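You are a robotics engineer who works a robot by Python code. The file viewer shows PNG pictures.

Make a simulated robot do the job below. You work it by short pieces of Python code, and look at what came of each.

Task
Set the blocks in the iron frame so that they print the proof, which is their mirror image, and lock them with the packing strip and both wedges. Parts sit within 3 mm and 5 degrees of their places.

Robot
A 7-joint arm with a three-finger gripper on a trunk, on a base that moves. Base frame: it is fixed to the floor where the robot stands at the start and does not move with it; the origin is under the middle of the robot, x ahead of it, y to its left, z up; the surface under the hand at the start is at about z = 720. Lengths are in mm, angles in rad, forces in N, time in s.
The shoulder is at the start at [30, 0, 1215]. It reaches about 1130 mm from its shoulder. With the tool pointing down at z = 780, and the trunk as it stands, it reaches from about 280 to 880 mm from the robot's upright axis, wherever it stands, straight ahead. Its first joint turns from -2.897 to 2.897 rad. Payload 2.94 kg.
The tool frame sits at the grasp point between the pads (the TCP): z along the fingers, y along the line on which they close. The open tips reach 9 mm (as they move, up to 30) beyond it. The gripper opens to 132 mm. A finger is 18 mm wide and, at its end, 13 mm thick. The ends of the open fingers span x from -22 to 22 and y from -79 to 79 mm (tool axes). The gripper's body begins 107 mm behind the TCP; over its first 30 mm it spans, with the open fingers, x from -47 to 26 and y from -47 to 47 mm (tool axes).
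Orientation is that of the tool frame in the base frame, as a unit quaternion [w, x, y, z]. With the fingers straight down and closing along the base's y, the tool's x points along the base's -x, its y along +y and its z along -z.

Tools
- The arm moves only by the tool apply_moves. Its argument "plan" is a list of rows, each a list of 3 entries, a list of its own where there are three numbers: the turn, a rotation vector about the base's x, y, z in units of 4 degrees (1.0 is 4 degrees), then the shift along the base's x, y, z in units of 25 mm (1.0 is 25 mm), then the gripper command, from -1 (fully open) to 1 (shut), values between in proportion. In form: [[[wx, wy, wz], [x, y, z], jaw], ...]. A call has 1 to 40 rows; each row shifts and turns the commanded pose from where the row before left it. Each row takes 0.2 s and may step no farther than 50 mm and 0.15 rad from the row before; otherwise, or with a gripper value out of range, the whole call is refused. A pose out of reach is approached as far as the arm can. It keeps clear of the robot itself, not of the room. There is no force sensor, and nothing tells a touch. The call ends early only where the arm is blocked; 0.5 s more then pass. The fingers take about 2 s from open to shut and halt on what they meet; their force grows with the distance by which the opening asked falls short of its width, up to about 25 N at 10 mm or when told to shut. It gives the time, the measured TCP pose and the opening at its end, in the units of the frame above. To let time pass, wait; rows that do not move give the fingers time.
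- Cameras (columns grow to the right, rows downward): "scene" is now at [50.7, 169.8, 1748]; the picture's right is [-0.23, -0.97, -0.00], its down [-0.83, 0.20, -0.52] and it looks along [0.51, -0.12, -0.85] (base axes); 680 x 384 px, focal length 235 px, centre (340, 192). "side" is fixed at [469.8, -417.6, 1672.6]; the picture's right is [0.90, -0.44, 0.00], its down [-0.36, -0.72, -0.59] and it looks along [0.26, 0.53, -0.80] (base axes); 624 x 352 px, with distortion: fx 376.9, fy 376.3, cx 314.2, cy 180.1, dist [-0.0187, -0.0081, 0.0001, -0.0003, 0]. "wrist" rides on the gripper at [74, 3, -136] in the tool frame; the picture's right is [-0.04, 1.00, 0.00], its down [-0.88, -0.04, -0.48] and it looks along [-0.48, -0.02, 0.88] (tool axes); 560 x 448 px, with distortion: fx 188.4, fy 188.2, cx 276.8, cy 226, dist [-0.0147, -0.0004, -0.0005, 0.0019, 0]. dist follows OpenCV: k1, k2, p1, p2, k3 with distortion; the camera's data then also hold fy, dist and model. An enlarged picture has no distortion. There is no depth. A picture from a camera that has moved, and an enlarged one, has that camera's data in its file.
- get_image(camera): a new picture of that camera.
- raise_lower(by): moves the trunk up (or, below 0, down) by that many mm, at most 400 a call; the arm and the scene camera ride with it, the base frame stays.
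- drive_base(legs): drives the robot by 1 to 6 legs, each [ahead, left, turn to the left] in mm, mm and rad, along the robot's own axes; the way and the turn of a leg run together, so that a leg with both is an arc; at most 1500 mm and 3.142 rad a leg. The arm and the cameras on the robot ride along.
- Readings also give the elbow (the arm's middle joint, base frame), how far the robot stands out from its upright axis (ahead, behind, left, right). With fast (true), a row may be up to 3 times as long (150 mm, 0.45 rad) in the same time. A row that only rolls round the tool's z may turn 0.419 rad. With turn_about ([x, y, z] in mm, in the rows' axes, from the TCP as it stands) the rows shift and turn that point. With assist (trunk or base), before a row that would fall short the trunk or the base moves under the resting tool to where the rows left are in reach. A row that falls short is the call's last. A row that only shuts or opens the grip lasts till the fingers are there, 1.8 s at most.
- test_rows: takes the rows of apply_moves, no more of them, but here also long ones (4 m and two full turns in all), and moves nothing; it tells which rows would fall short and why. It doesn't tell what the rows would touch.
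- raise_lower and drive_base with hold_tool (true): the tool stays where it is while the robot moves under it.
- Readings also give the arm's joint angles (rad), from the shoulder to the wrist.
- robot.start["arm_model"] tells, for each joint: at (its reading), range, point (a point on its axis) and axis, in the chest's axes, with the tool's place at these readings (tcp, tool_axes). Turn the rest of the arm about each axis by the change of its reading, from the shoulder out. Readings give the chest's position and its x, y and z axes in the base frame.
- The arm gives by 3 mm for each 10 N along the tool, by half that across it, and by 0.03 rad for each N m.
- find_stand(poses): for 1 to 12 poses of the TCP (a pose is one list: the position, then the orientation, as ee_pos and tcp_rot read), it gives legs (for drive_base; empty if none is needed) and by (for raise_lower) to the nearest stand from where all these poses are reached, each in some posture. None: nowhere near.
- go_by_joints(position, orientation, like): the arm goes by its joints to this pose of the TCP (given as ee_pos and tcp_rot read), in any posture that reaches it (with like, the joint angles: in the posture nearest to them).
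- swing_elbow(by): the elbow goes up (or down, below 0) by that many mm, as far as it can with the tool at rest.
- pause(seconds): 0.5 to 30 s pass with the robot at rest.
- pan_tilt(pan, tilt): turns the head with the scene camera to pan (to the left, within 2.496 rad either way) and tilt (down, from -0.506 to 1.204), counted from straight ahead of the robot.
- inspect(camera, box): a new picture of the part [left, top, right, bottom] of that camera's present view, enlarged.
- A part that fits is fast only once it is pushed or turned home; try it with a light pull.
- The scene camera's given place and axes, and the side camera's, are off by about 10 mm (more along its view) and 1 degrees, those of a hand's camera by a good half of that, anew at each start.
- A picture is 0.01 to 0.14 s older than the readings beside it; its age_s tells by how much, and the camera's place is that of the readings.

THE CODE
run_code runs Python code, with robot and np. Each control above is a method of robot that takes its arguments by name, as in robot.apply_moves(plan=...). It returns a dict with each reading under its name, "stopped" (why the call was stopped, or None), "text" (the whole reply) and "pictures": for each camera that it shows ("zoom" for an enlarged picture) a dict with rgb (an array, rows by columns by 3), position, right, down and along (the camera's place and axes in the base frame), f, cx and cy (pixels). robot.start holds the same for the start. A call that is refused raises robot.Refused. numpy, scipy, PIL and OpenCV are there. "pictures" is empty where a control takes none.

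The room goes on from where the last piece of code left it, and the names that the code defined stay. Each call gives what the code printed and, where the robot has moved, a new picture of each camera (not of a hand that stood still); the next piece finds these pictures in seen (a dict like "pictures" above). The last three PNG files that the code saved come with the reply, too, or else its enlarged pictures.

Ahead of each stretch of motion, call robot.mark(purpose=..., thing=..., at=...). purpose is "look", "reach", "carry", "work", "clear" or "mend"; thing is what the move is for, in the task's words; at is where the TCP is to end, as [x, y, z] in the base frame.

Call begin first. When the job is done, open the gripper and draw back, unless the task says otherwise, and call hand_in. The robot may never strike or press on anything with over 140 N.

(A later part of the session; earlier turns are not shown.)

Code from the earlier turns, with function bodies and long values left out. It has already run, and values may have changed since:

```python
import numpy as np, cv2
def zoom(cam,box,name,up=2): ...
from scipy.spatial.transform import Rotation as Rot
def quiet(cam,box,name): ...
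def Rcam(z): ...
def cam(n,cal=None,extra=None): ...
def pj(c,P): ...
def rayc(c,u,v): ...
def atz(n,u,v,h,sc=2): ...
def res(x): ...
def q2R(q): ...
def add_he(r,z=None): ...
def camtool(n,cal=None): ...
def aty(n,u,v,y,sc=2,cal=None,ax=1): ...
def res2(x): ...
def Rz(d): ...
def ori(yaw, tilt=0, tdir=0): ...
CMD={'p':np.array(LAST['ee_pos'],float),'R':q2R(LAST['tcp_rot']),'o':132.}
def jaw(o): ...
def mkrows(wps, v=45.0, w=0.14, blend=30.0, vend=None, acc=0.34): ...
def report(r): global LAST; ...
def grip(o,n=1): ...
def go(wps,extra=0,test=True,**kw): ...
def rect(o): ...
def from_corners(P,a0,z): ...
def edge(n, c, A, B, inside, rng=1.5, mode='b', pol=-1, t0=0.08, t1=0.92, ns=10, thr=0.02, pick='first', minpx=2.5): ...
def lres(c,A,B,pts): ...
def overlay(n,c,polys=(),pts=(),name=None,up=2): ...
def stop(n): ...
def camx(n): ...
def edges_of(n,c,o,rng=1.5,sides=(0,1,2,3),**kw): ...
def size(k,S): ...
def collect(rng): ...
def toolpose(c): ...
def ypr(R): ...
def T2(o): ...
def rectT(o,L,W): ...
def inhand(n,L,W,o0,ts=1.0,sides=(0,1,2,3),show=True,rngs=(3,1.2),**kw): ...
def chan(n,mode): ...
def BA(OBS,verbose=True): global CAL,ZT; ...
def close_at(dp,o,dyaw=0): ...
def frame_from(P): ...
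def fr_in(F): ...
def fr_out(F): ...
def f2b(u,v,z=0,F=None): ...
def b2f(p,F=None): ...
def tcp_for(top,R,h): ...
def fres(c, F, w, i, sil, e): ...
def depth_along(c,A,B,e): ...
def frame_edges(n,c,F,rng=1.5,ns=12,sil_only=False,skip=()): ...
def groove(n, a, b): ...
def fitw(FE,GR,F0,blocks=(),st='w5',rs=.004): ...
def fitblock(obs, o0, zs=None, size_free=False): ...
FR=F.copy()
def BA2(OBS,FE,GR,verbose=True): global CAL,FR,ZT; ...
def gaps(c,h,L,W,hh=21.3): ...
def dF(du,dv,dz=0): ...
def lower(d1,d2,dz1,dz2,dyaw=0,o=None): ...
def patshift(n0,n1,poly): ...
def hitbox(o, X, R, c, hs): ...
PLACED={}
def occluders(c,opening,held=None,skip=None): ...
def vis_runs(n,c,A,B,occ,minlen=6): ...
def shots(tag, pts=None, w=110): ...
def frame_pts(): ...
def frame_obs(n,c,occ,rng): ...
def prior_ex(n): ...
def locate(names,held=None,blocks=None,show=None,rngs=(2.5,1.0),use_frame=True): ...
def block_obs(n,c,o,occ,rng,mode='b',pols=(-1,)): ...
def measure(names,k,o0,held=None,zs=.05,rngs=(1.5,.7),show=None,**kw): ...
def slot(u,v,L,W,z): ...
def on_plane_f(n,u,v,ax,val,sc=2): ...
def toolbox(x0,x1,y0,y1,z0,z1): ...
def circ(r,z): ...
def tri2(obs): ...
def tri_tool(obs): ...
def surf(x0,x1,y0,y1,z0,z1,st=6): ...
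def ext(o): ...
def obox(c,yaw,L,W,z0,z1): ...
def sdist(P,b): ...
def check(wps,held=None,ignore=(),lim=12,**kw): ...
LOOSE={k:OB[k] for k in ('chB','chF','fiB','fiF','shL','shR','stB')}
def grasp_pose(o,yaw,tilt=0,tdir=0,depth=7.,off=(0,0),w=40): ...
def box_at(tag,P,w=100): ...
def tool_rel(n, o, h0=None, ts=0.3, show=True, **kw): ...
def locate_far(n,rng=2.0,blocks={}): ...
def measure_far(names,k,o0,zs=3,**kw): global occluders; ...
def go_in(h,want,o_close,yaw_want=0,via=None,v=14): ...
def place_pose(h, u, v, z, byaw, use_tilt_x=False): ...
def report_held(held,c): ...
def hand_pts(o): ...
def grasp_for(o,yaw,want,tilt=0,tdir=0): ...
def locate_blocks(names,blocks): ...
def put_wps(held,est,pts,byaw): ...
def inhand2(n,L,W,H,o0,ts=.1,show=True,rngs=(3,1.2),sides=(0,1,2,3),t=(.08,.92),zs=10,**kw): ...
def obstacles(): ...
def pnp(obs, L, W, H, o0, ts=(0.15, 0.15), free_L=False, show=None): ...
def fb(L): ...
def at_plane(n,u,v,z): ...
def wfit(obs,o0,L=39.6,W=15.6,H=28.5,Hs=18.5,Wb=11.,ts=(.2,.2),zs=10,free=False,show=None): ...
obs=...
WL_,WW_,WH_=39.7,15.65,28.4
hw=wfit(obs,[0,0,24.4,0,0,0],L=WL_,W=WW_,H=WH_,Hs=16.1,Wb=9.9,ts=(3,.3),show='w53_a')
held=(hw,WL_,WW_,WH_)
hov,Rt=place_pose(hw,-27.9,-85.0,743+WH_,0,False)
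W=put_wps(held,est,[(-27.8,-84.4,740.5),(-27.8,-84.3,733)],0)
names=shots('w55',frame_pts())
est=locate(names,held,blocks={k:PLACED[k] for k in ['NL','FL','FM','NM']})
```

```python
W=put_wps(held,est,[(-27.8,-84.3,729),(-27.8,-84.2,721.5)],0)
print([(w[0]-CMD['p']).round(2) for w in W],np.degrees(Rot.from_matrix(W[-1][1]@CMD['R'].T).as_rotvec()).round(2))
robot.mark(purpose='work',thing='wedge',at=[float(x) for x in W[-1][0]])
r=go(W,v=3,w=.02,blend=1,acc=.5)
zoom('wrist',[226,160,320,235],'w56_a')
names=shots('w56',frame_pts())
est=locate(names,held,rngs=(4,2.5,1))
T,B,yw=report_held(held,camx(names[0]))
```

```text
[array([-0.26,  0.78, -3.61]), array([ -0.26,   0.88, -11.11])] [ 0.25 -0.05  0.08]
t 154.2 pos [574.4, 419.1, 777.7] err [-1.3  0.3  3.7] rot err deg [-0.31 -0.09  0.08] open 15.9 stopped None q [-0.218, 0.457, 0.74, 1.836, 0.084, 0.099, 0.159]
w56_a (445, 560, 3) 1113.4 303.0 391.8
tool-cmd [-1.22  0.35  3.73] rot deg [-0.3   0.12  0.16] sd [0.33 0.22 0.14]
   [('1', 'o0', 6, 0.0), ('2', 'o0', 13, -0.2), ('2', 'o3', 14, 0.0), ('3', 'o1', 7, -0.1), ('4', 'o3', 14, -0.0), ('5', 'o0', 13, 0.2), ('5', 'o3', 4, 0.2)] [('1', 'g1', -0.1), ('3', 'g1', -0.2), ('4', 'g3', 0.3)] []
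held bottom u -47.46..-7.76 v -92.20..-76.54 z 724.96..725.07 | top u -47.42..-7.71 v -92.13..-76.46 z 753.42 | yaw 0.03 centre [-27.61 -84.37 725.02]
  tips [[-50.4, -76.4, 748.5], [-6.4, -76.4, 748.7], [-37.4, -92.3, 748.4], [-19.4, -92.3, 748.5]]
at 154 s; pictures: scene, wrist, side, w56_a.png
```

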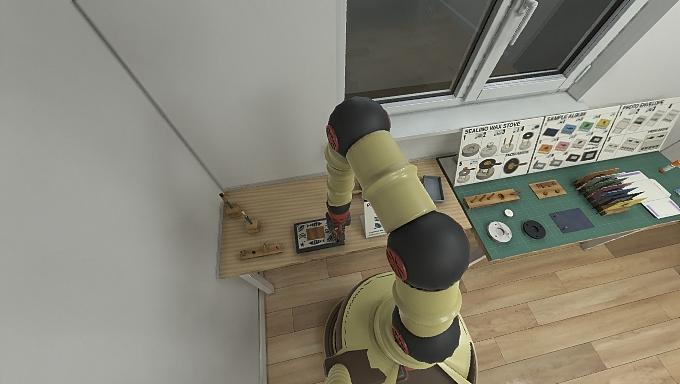

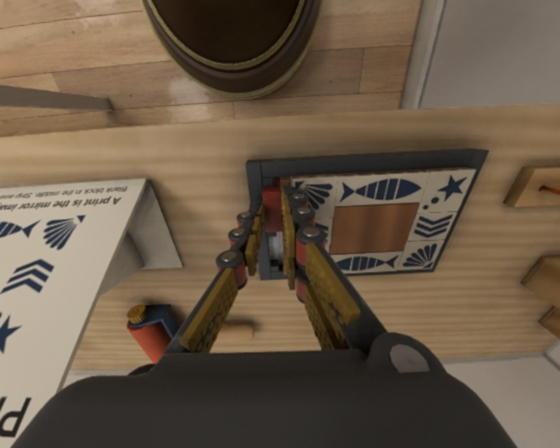

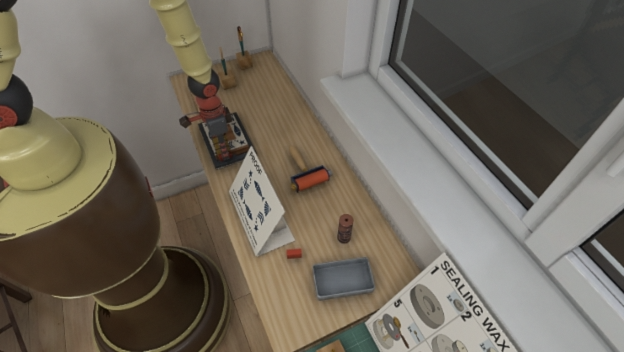

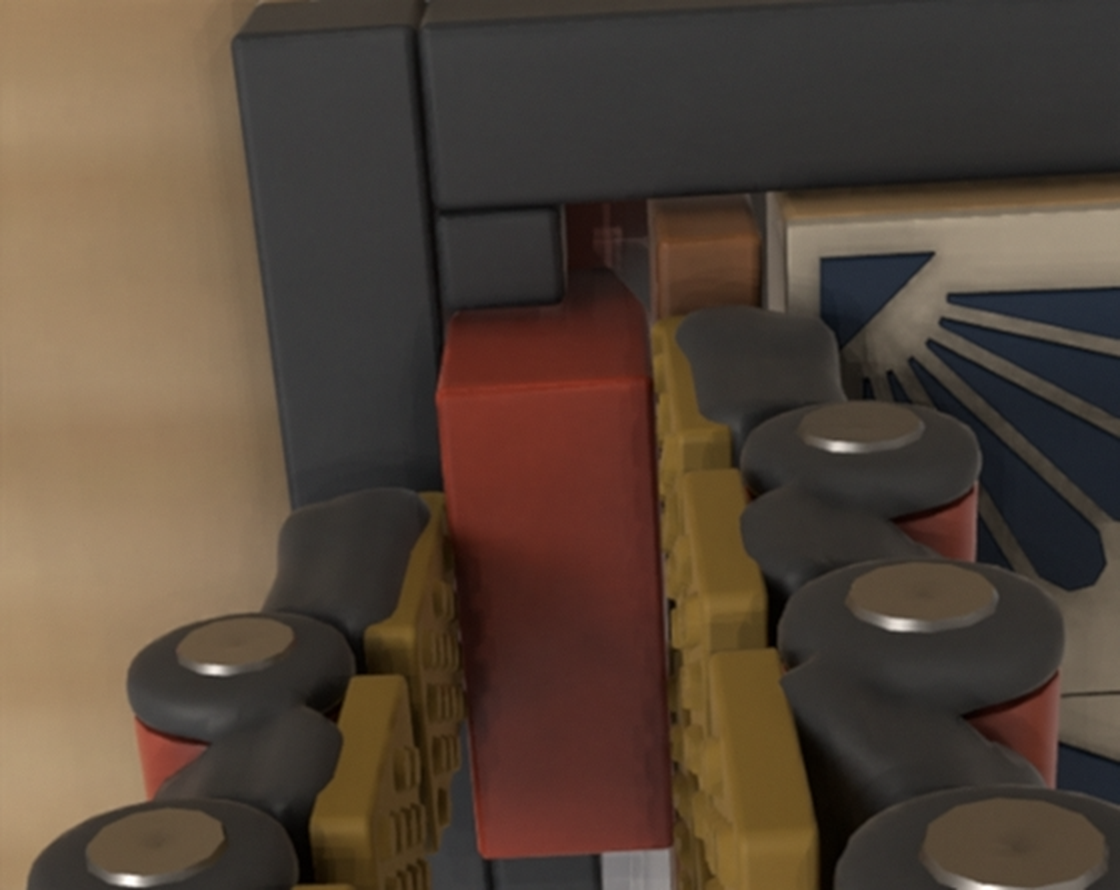

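```python
p_home=CMD['p']+[0,0,3.6]
robot.mark(purpose='work',thing='wedge',at=[float(x) for x in p_home])
r=go([(p_home-[0,0,8],CMD['R'],CMD['o'])],v=3,acc=.6)
zoom('wrist',[226,160,320,235],'w57_a')
names=shots('w57',frame_pts())
est=locate(names,held,rngs=(4,2.5,1))
T,B,yw=report_held(held,camx(names[0]))
```

```text
t 154.9 pos [574.5, 419.1, 777.5] err [-1.2  0.3  7.9] rot err deg [-0.43 -0.08 -0.04] open 15.9 stopped None q [-0.218, 0.461, 0.738, 1.834, 0.082, 0.098, 0.161]
w57_a (445, 560, 3) 1113.4 303.0 391.8
tool-cmd [-1.17  0.38  7.87] rot deg [-0.35 -0.01  0.15] sd [0.33 0.22 0.13]
   [('1', 'o0', 6, 0.0), ('2', 'o0', 13, -0.2), ('2', 'o3', 14, -0.0), ('3', 'o1', 7, -0.1), ('4', 'o3', 14, -0.0), ('5', 'o0', 13, 0.2), ('5', 'o3', 4, 0.2)] [('1', 'g1', -0.1), ('3', 'g1', -0.2), ('4', 'g3', 0.3)] []
held bottom u -47.29..-7.59 v -92.21..-76.55 z 724.72..724.79 | top u -47.31..-7.60 v -92.11..-76.45 z 753.16 | yaw 0.02 centre [-27.44 -84.38 724.76]
  tips [[-50.3, -76.4, 748.2], [-6.3, -76.4, 748.4], [-37.2, -92.3, 748.1], [-19.2, -92.3, 748.2]]
at 155 s; pictures: scene, wrist, side, w57_a.png
```

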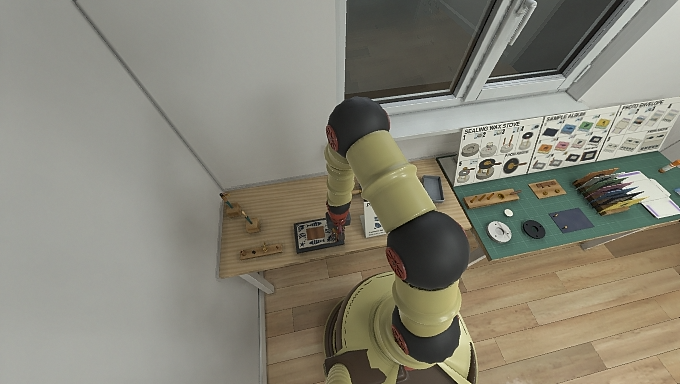

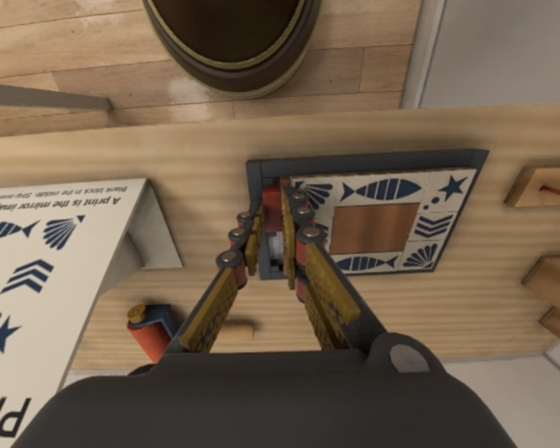

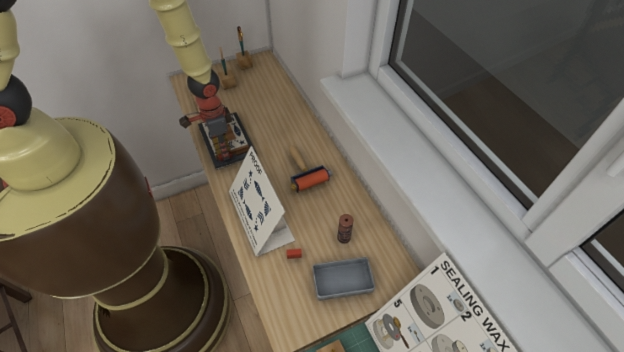

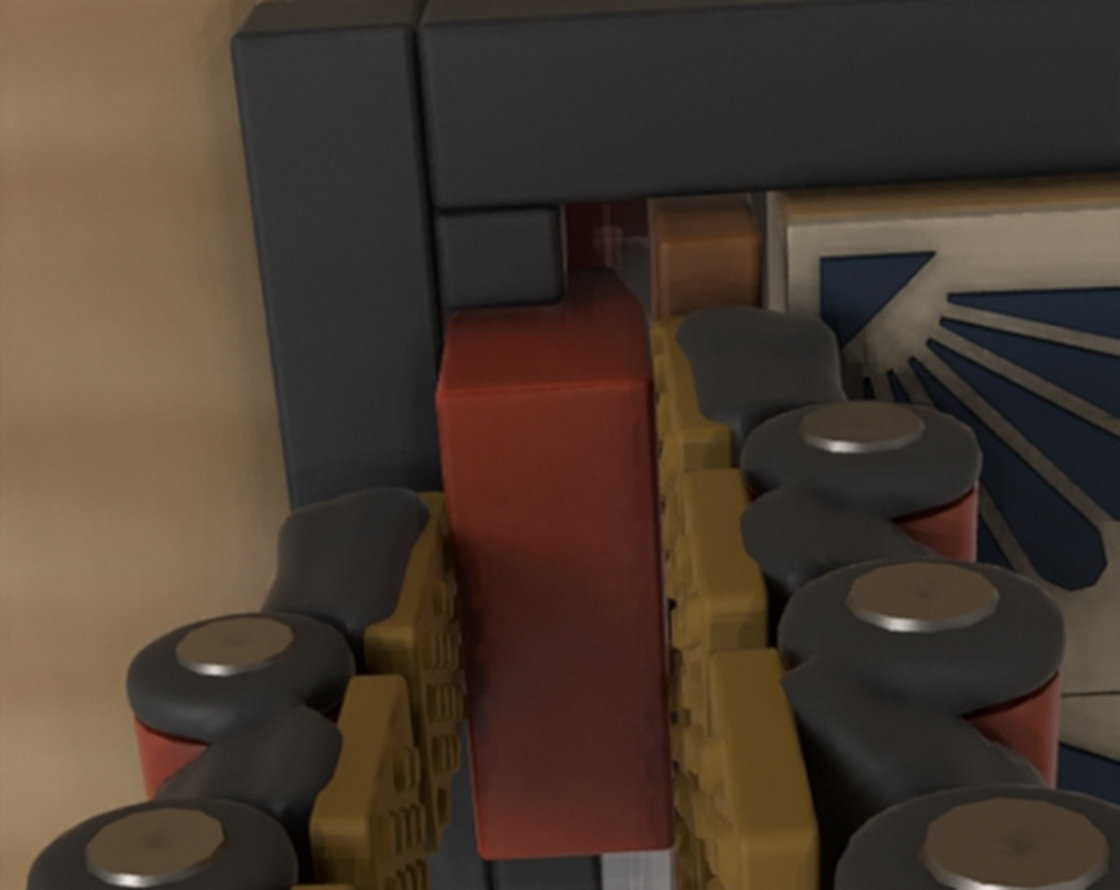

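```python
robot.mark(purpose='work',thing='wedge',at=[float(x) for x in p_home+[0,0,2.2]])
r=go([(p_home+[0,0,2.2],CMD['R'],CMD['o'])],v=4,acc=.6)
zoom('wrist',[226,160,320,235],'w58_a')
names=shots('w58',frame_pts())
est=locate(names,held,rngs=(4,2.5,1))
T,B,yw=report_held(held,camx(names[0]))
```

```text
t 156.0 pos [574.4, 419.1, 777.4] err [-1.3  0.3 -2.4] rot err deg [-0.31 -0.09  0.08] open 15.9 stopped None q [-0.218, 0.452, 0.744, 1.84, 0.089, 0.093, 0.152]
w58_a (445, 560, 3) 1113.4 303.0 391.8
tool-cmd [-1.18  0.36 -2.35] rot deg [-0.32 -0.04  0.17] sd [0.34 0.22 0.13]
   [('1', 'o0', 6, 0.0), ('2', 'o0', 13, -0.2), ('2', 'o3', 14, -0.0), ('3', 'o1', 7, -0.1), ('4', 'o3', 14, 0.0), ('5', 'o0', 13, 0.2), ('5', 'o3', 4, 0.2)] [('1', 'g1', -0.1), ('3', 'g1', -0.2), ('4', 'g3', 0.3)] []
held bottom u -47.28..-7.57 v -92.21..-76.54 z 724.69..724.78 | top u -47.31..-7.60 v -92.13..-76.45 z 753.14 | yaw 0.04 centre [-27.42 -84.38 724.74]
  tips [[-50.3, -76.4, 748.2], [-6.3, -76.4, 748.4], [-37.2, -92.3, 748.1], [-19.2, -92.3, 748.2]]
at 156 s; pictures: scene, wrist, side, w58_a.png
```

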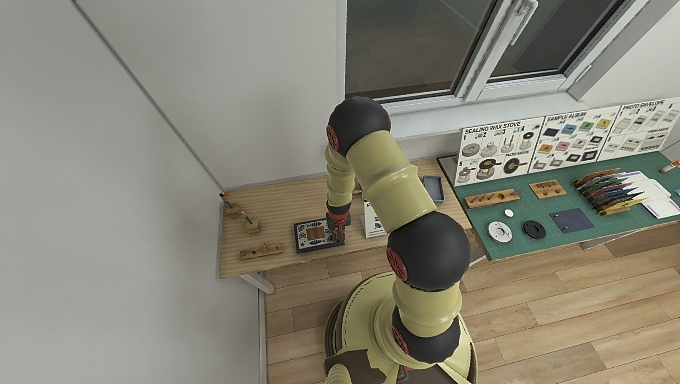

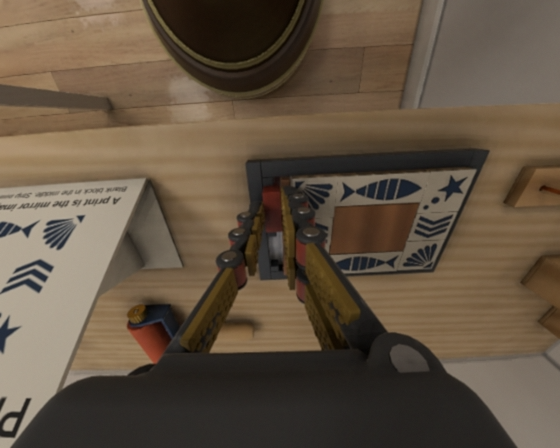

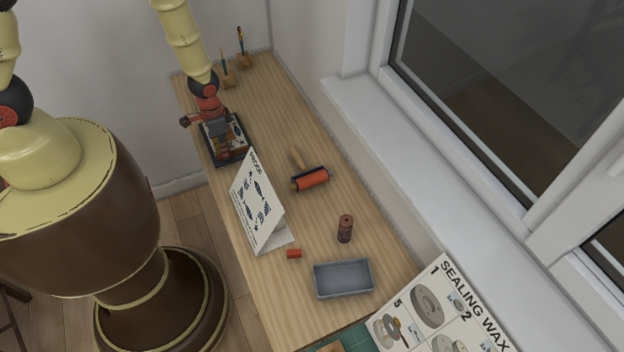

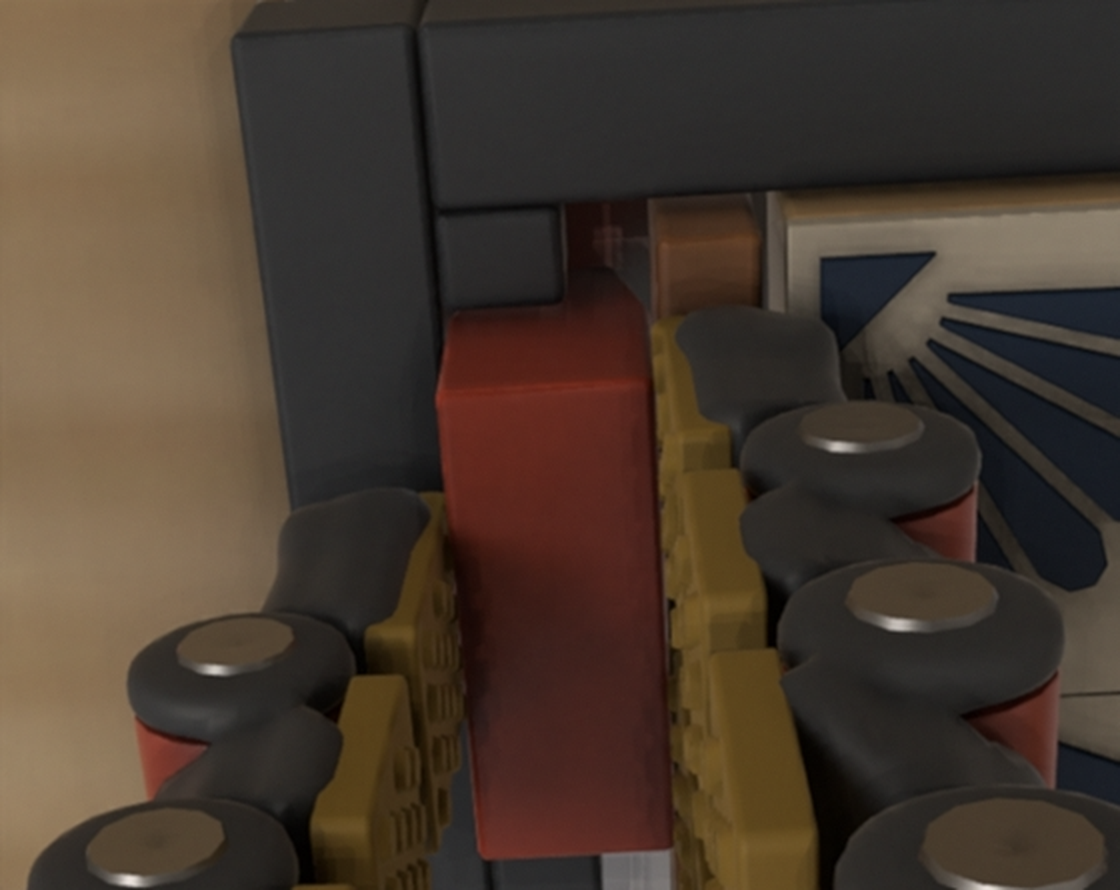

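```python
c0=f2b(-27.45,-84.35,753.3)
PLACED['w1']=np.array([c0[0],c0[1],FR[2],39.7,15.65,753.3])
o=LOOSE['wR'];print(o)
save=dict(CMD);CMD['o']=25
for tl in (6,8):
    hov,Rh=grasp_for(o,o[2],[0,0,44.4],tl,o[2]+90)
    g,_=grasp_for(o,o[2],[0,0,24.4],tl,o[2]+90)
    W=[(CMD['p']+[0,0,34],CMD['R'],25),([528,330,830],ori(-3),26),([528,40,832],ori(-14,tl*.7,o[2]+90),28),(hov+[-22,-14,22],Rh,28),(hov,Rh,28)]
    print(tl,hov.round(1));check(W,lim=22,acc=.3,blend=40,ignore=tuple(PLACED));check(W+[(g,Rh,28)],lim=22,acc=.3,blend=40,ignore=tuple(PLACED))
CMD.update(save)
O=obstacles();print({k:O[k] for k in O if 'card' in k})
```

```text
[632.6  11.6 -20.7  39.6  15.6 748. ]
6 [631.5   6.7 790.4]
15 rows; every row is in reach {('fing', 'fN'): (21.1, 0.0), ('fing', 'fR'): (19.4, 0.0), ('fing', 'card'): (0.1, 0.82), ('fing', 'gusset'): (14.9, 0.8), ('fing', 'wR'): (15.1, 1.0), ('body', 'card'): (16.6, 1.0)}
15 rows; every row is in reach {('fing', 'fN'): (21.3, 0.0), ('fing', 'fR'): (19.6, 0.0), ('fing', 'card'): (1.8, 0.8), ('fing', 'gusset'): (14.4, 0.76), ('fing', 'wR'): (5.6, 1.0), ('body', 'card'): (5.2, 1.0), ('fing', 'table'): (20.2, 1.0)}
8 [630.9   5.2 790.2]
15 rows; every row is in reach {('fing', 'fN'): (21.1, 0.0), ('fing', 'fR'): (19.4, 0.0), ('fing', 'card'): (0.6, 0.82), ('fing', 'gusset'): (15.1, 0.8), ('fing', 'wR'): (14.8, 1.0), ('body', 'card'): (20.6, 1.0)}
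15 rows; every row is in reach {('fing', 'fN'): (21.3, 0.0), ('fing', 'fR'): (19.6, 0.0), ('fing', 'card'): (2.2, 0.8), ('fing', 'gusset'): (14.5, 0.76), ('fing', 'wR'): (5.3, 1.0), ('body', 'card'): (10.0, 1.0), ('fing', 'table'): (19.3, 1.0)}
{'waxcard': (array([[ 0.99970149,  0.02443218,  0.        ],
       [-0.02443218,  0.99970149, -0.        ],
       [-0.        ,  0.        ,  1.        ]]), array([ 810., -530.,  865.]), array([ 85., 300., 145.])), 'card': (array([[ 0.86471719,  0.01745241,  0.50189766],
       [-0.01509369,  0.9998477 , -0.01162289],
       [-0.50202407,  0.        ,  0.86484892]]), array([587.56471719, 175.58490631, 805.94797593]), array([  2.5       , 120.5       ,  95.64080779]))}
at 156 s; pictures: scene, wrist, side
```

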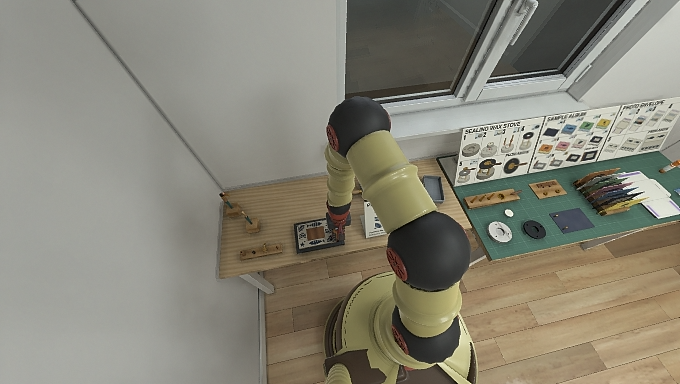

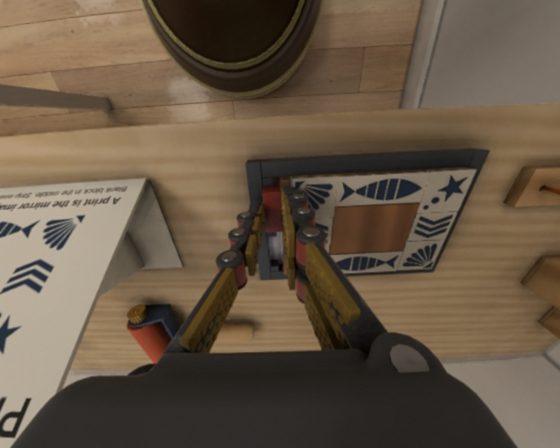

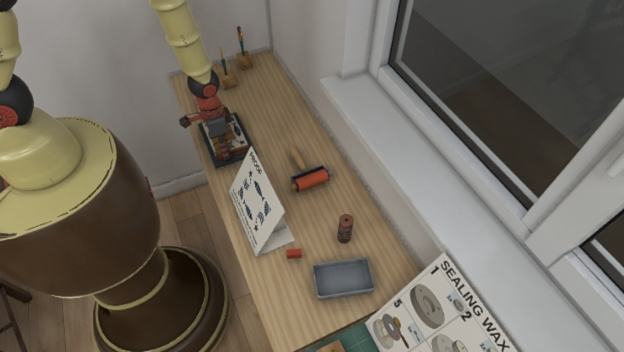

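```python
save=dict(CMD);CMD['o']=25
tl=8
hov,Rh=grasp_for(o,o[2],[0,0,44.4],tl,o[2]+90)
g,_=grasp_for(o,o[2],[0,0,24.4],tl,o[2]+90)
W=[(CMD['p']+[0,0,36],CMD['R'],25),([520,340,832],ori(-3),26),([522,-22,832],ori(-14,tl*.8,o[2]+90),27),(hov+[-14,-20,22],Rh,27),(hov,Rh,27)]
check(W,lim=25,acc=.25,blend=45);check(W+[(g,Rh,27)],lim=25,acc=.25,blend=45)
CMD.update(save)
```

```text
17 rows; every row is in reach {('fing', 'NR'): (10.4, 0.0), ('fing', 'MR'): (10.5, 0.0), ('fing', 'FR'): (23.7, 0.0), ('fing', 'strip'): (11.5, 0.0), ('fing', 'w1'): (5.6, 0.0), ('fing', 'fN'): (20.0, 0.0), ('fing', 'fR'): (18.3, 0.0), ('fing', 'lug0'): (21.9, 0.0), ('fing', 'lug2'): (22.0, 0.0), ('fing', 'card'): (14.8, 1.0), ('fing', 'wR'): (14.7, 1.0), ('body', 'card'): (20.6, 1.0)}
17 rows; every row is in reach {('fing', 'NR'): (10.5, 0.0), ('fing', 'MR'): (10.6, 0.0), ('fing', 'FR'): (23.7, 0.0), ('fing', 'strip'): (11.6, 0.0), ('fing', 'w1'): (5.7, 0.0), ('fing', 'fN'): (20.2, 0.0), ('fing', 'fR'): (18.4, 0.0), ('fing', 'lug0'): (22.1, 0.0), ('fing', 'lug2'): (22.2, 0.0), ('fing', 'card'): (13.7, 1.0), ('fing', 'wR'): (4.8, 1.0), ('body', 'card'): (10.0, 1.0), ('fing', 'table'): (19.4, 1.0), ('fing', 'foot'): (24.3, 1.0), ('fing', 'gusset'): (24.6, 1.0)}
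at 156 s; pictures: scene, wrist, side
```

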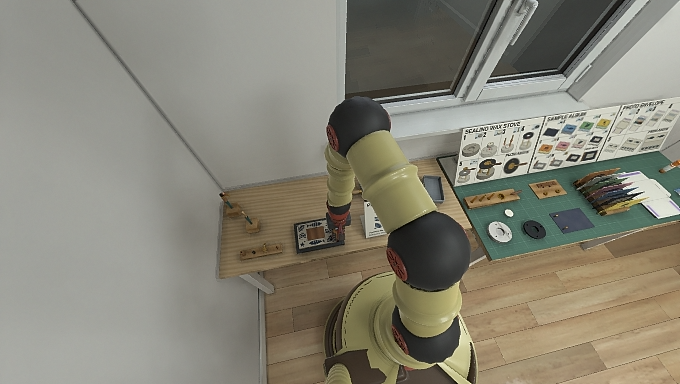

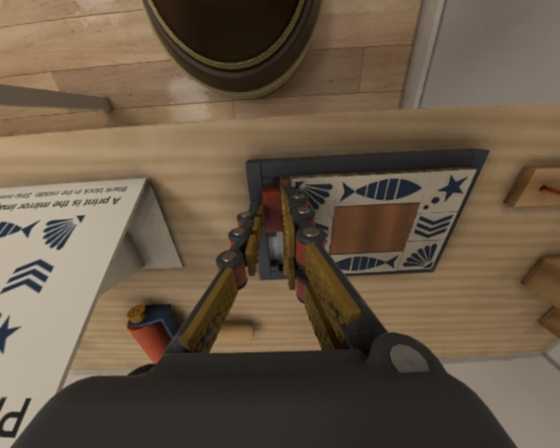

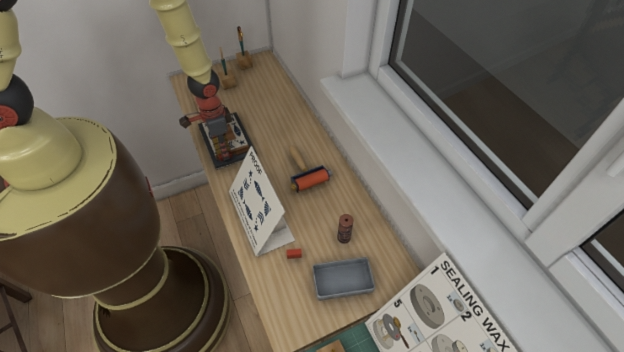

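```python
robot.mark(purpose='clear',thing='wedge',at=[float(x) for x in CMD['p']+[0,0,36]])
grip(25)
zoom('wrist',[226,160,320,235],'w59_a')
robot.mark(purpose='reach',thing='second wedge',at=[float(x) for x in g])
r=go(W,acc=.25,blend=45)
zoom('wrist',[226,160,320,235],'w60_a')
```

```text
t 157.0 pos [573.9, 419.0, 780.3] err [-1.8  0.2  0.5] rot err deg [-0.43 -0.08 -0.04] open 24.3 stopped None q [-0.218, 0.45, 0.738, 1.845, 0.079, 0.098, 0.166]
w59_a (445, 560, 3) 1113.4 303.0 391.8
t 161.4 pos [629.2, 5.9, 788.6] err [-1.7  0.7 -1.6] rot err deg [0.17 0.02 0.14] open 26.1 stopped None q [0.679, 0.59, 0.723, 1.386, 0.284, 0.503, -0.572]
w60_a (445, 560, 3) 1113.4 303.0 391.8
at 161 s; pictures: scene, wrist, side, w59_a.png, w60_a.png
```

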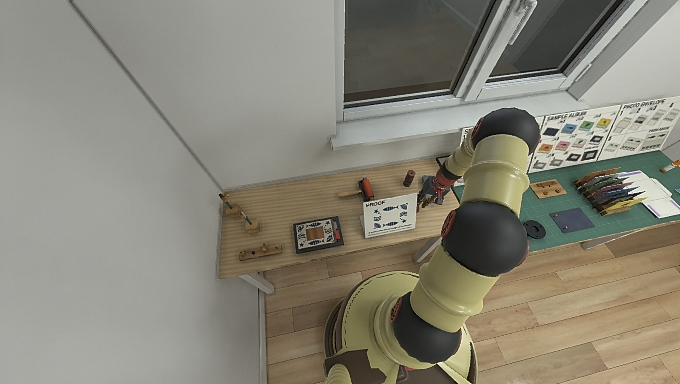

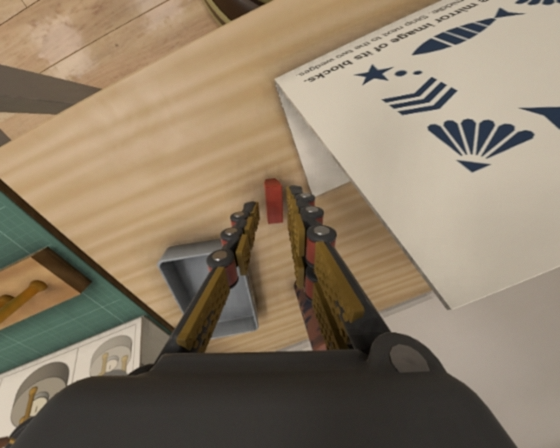

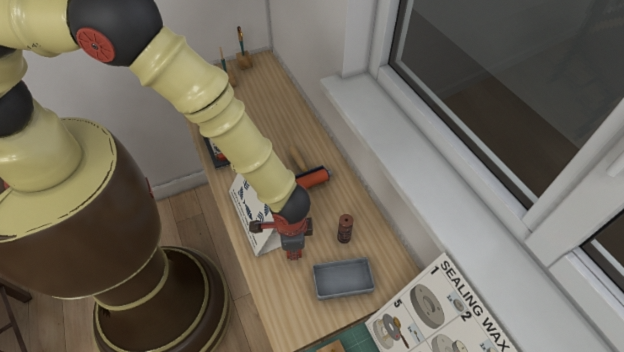

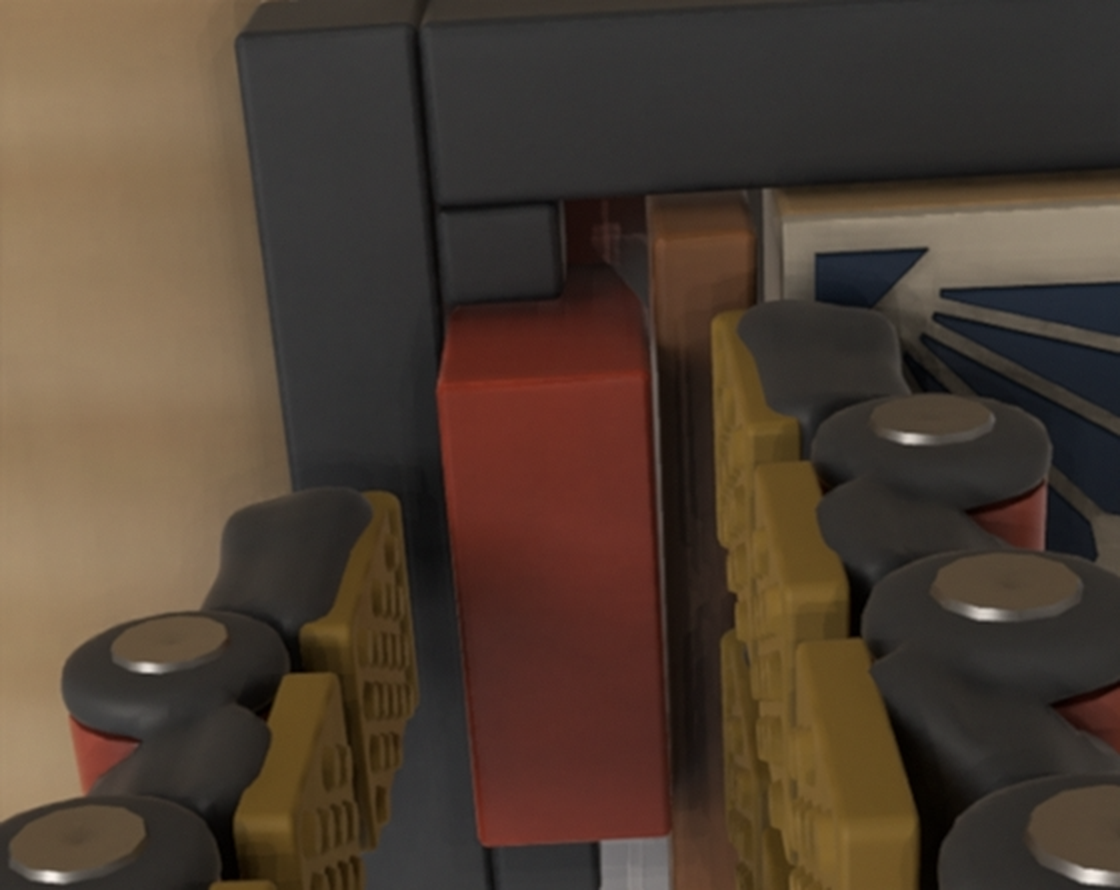

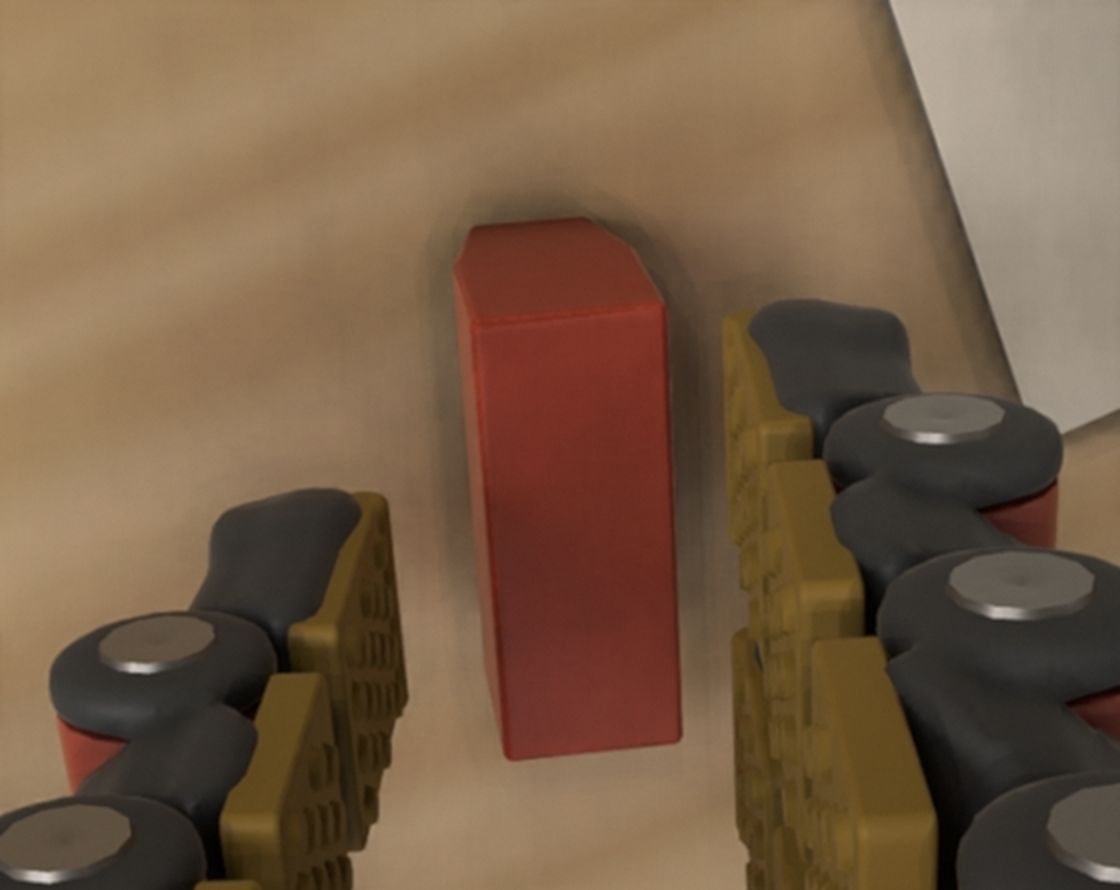

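```python
obs=[('w60_a',473,322,(1,-1,0)),('w60_a',666,305,(1,1,0)),('w60_a',506,761,(-1,-1,0)),('w60_a',683,742,(-1,1,0)),('w60_a',453,268,(1,-1,1)),('w60_a',632,250,(1,1,1)),('w60_a',473,227,(1,-1,2)),('w60_a',585,218,(1,1,2))]
hA=wfit(obs,[0,0,44.4,0,8,0],L=WL_,W=WW_,H=WH_,Hs=16.2,Wb=10.1,ts=(3,.3),show='w60_a')
zoom('wrist',[390,250,500,338],'w60_c')
c=cam('w60_c',None,prior_ex('w60_c'))
Rc,cc,hc=obstacles()['card']
cor=np.array([cc+Rc@(hc*s) for s in [(-1,-1,1),(1,-1,1),(1,-1,.4),(-1,-1,.4)]]);cor2=np.array([cc+Rc@(hc*s) for s in [(-1,-1,1),(1,-1,1),(1,-.8,1),(-1,-.8,1)]])
print(cor.round(1))
overlay('w60_c',c,[cor,cor2])
```

```text
pose [-1.07  1.39 42.23  0.19  8.43  0.08] dims [39.7  15.65 28.4  16.45 10.26] res [-0.8  0.3 -0.1 -0.2  0.7  0.3 -0.8 -0.2  0.7 -1.2  1.3  0.2 -0.6  0.7 -0.6  0.1]
w60_c (445, 560, 3) 920.0 -554.1 -117.4
[[631.3  54.  889.9]
 [635.6  54.  887.4]
 [606.8  54.6 837.8]
 [602.5  54.7 840.3]]
at 161 s; pictures: w60_a_o.png, w60_c.png, w60_c_o.png
```

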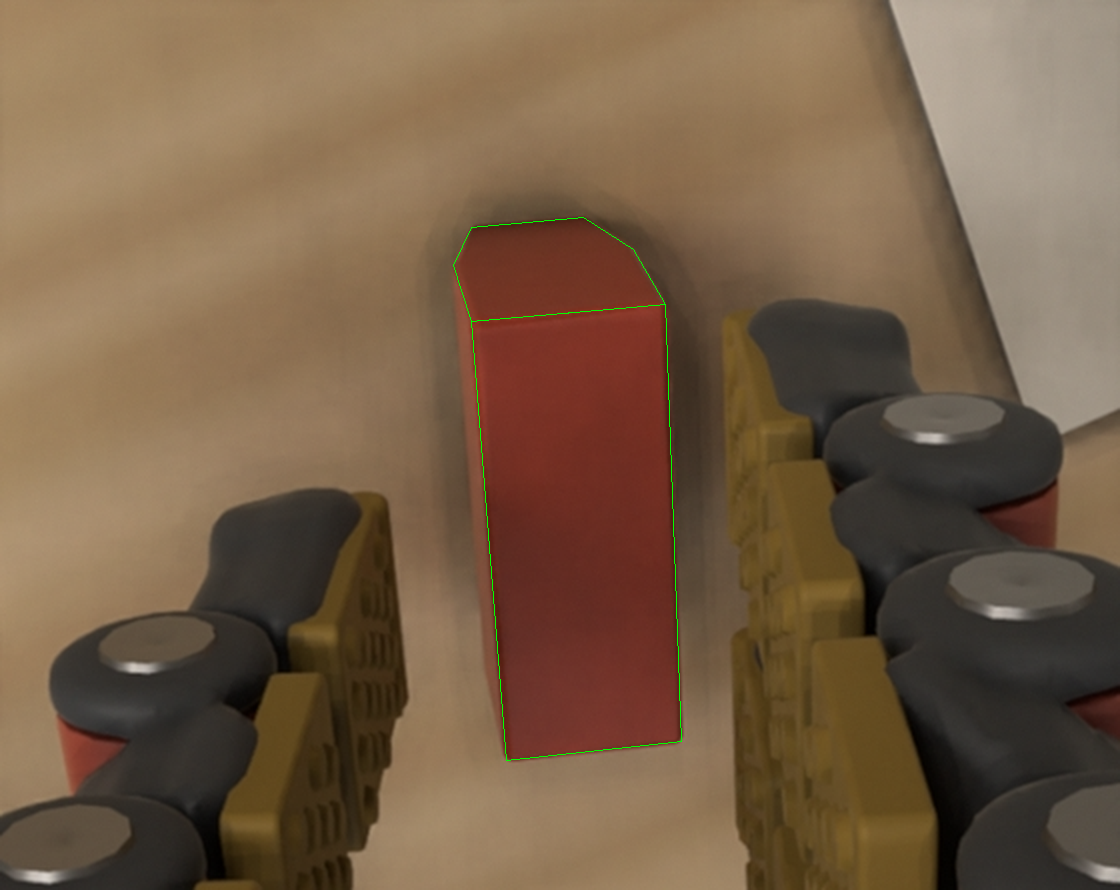

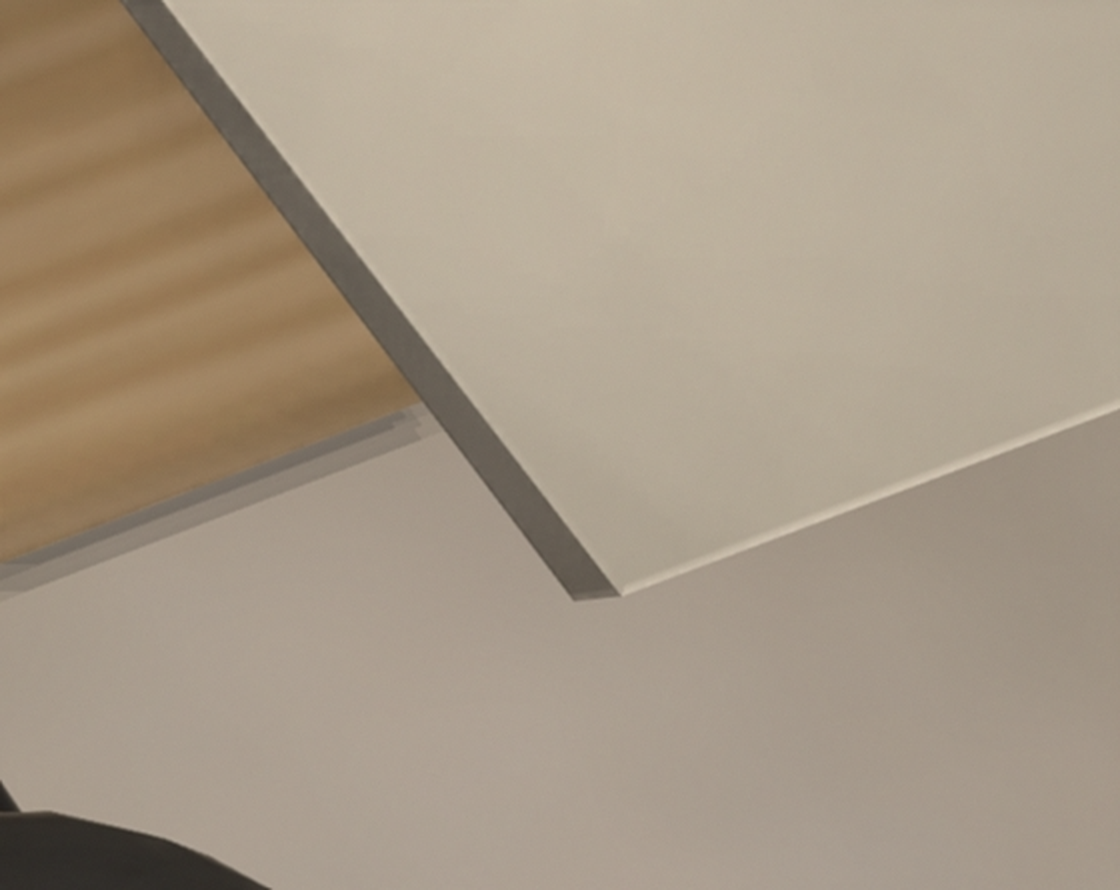

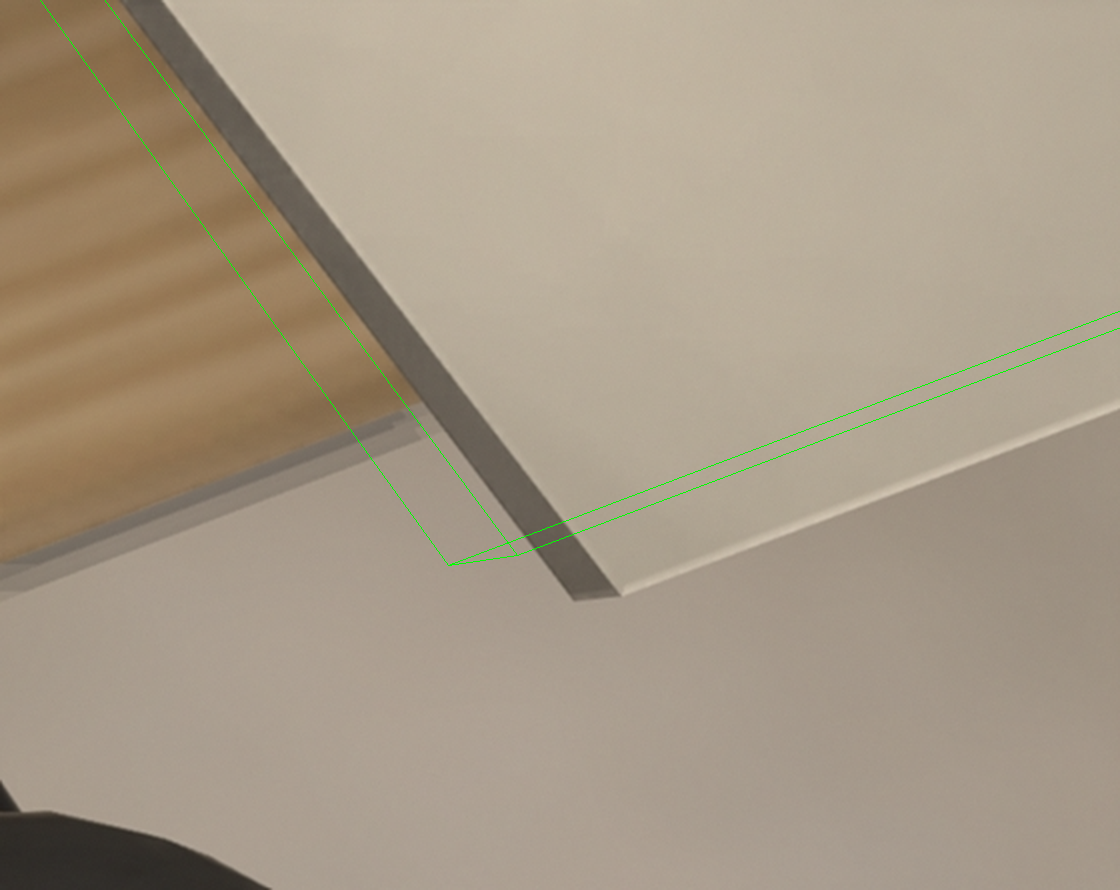

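```python
o_,d_=rayc(c,622/2,595/2);nrm=Rc[:,0]
p,R=toolpose(c)
want=np.array([-0.3,0.3,24.2]);dd=hA[:3]-want
for off in (-4,-2.5,0,2):
    t=((cc+nrm*off-o_)@nrm)/(d_@nrm);P=o_+d_*t;q=R.T@(P-p)
    print(off,P.round(1),'tool now',q.round(1),'at grasp',(q-dd).round(1))
```

```text
-4 [630.9  55.3 892.2] tool now [ 17.3  59.8 -92.9] at grasp [  18.    58.7 -110.9]
-2.5 [632.3  55.9 891.6] tool now [ 16.2  60.8 -92.1] at grasp [  17.    59.7 -110.2]
0 [634.6  57.1 890.6] tool now [ 14.4  62.5 -90.9] at grasp [  15.2   61.4 -108.9]
2 [636.5  57.9 889.8] tool now [ 13.   63.9 -89.9] at grasp [  13.8   62.8 -107.9]
at 161 s; pictures: none, as the robot has not moved
```

```python
robot.mark(purpose='reach',thing='second wedge',at=[float(x) for x in CMD['p']+CMD['R']@dd])
r=go_in(hA,[-0.2,0.4,24.2],8.0)
zoom('wrist',[226,160,320,235],'w61_a')
```

```text
t 163.3 pos [630.7, 8.7, 772.0] err [-2.3  0.5 -0.5] rot err deg [-0.01  0.31  0.  ] open 16.7 stopped None q [0.67, 0.621, 0.73, 1.367, 0.288, 0.483, -0.564]
w61_a (445, 560, 3) 1113.4 303.0 391.8
at 163 s; pictures: scene, wrist, side, w61_a.png
```

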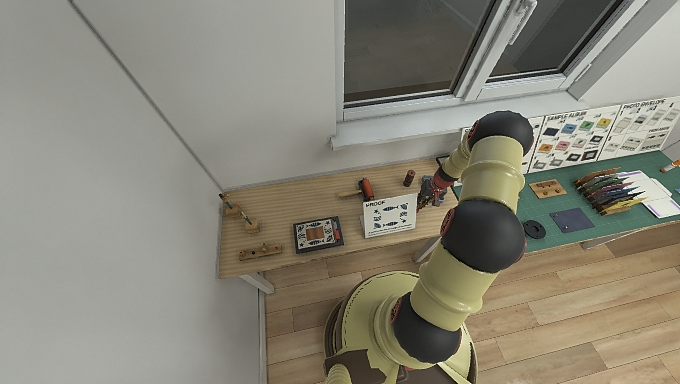

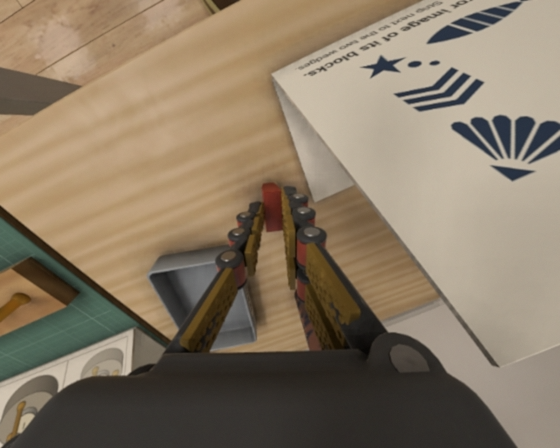

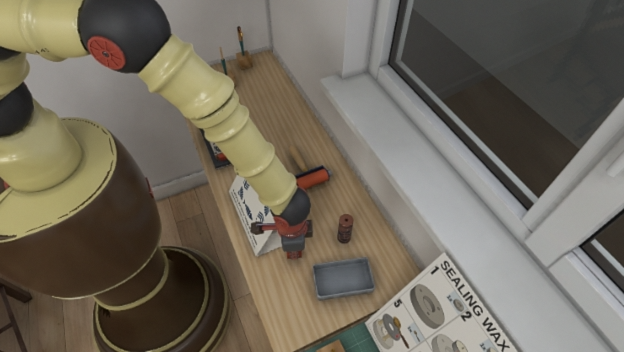

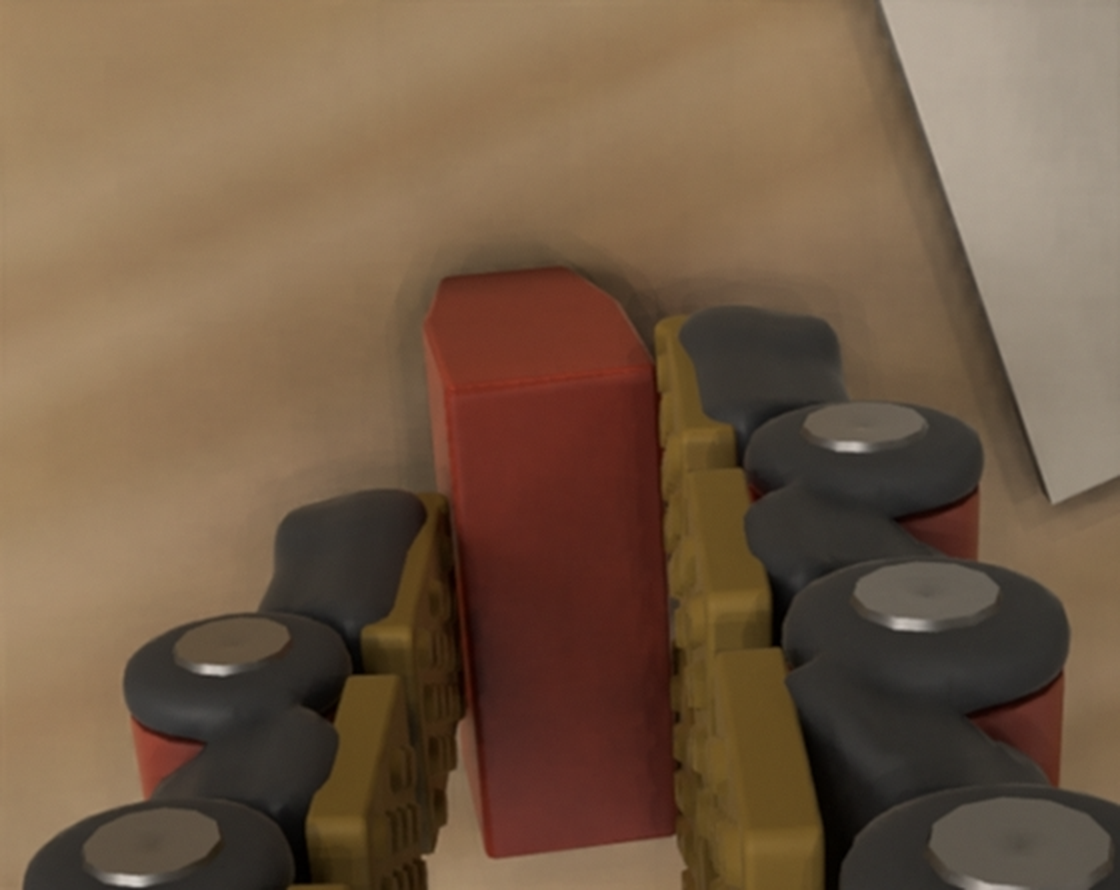

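```python
obs=[('w61_a',447,386,(1,-1,0)),('w61_a',655,364,(1,1,0)),('w61_a',488,859,(-1,-1,0)),('w61_a',676,834,(-1,1,0)),('w61_a',423,324,(1,-1,1)),('w61_a',618,304,(1,1,1)),('w61_a',442,278,(1,-1,2)),('w61_a',567,266,(1,1,2))]
hw=wfit(obs,[0,0,24.4,0,8,0],L=WL_,W=WW_,H=WH_,Hs=16.2,Wb=10.1,ts=(3,.3),show='w61_a')
held=(hw,WL_,WW_,WH_)
wr=LOOSE.pop('wR')
hov,Rt=place_pose(hw,27.9,-85.0,744+WH_,0,False)
R1=CMD['R'];oo=CMD['o']
W=[(CMD['p']+R1@[0,0,-22],R1,oo),(CMD['p']+[-14,-26,50],R1,oo),([518,-22,836],ori(-14,8,76),oo),([515,330,838],Rt,oo),(hov+[-30,-8,40],Rt,oo),(hov+[0,-1,20],Rt,oo),(hov,Rt,oo)]
print(hov)
check(W,held,lim=25,acc=.22,blend=45,vend=.15)
```

```text
pose [-0.39  0.44 24.87 -0.03  9.4  -0.28] dims [39.7  15.65 28.4  16.2  10.6 ] res [-1.8  0.6  1.1  0.7 -0.5 -0.8  0.6 -0.3  0.9 -0.7  1.2 -0.3 -0.7  0.3 -0.8  0.2]
[631.01368339 416.41341207 795.46858497]
20 rows; every row is in reach {('fing', 'card'): (15.8, 0.0), ('body', 'card'): (11.3, 0.0), ('held', 'table'): (6.2, 0.0), ('held', 'w1'): (14.8, 0.97), ('held', 'FR'): (12.9, 1.0), ('held', 'strip'): (4.4, 1.0), ('held', 'MR'): (13.2, 1.0), ('held', 'fR'): (6.3, 1.0), ('held', 'lug0'): (4.7, 1.0), ('held', 'lug1'): (4.8, 1.0), ('held', 'fF'): (10.0, 1.0), ('fing', 'MR'): (21.1, 1.0), ('fing', 'FR'): (21.0, 1.0), ('fing', 'w1'): (19.8, 1.0), ('fing', 'strip'): (22.2, 1.0)}
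at 163 s; pictures: scene, wrist, side, w61_a_o.png
```

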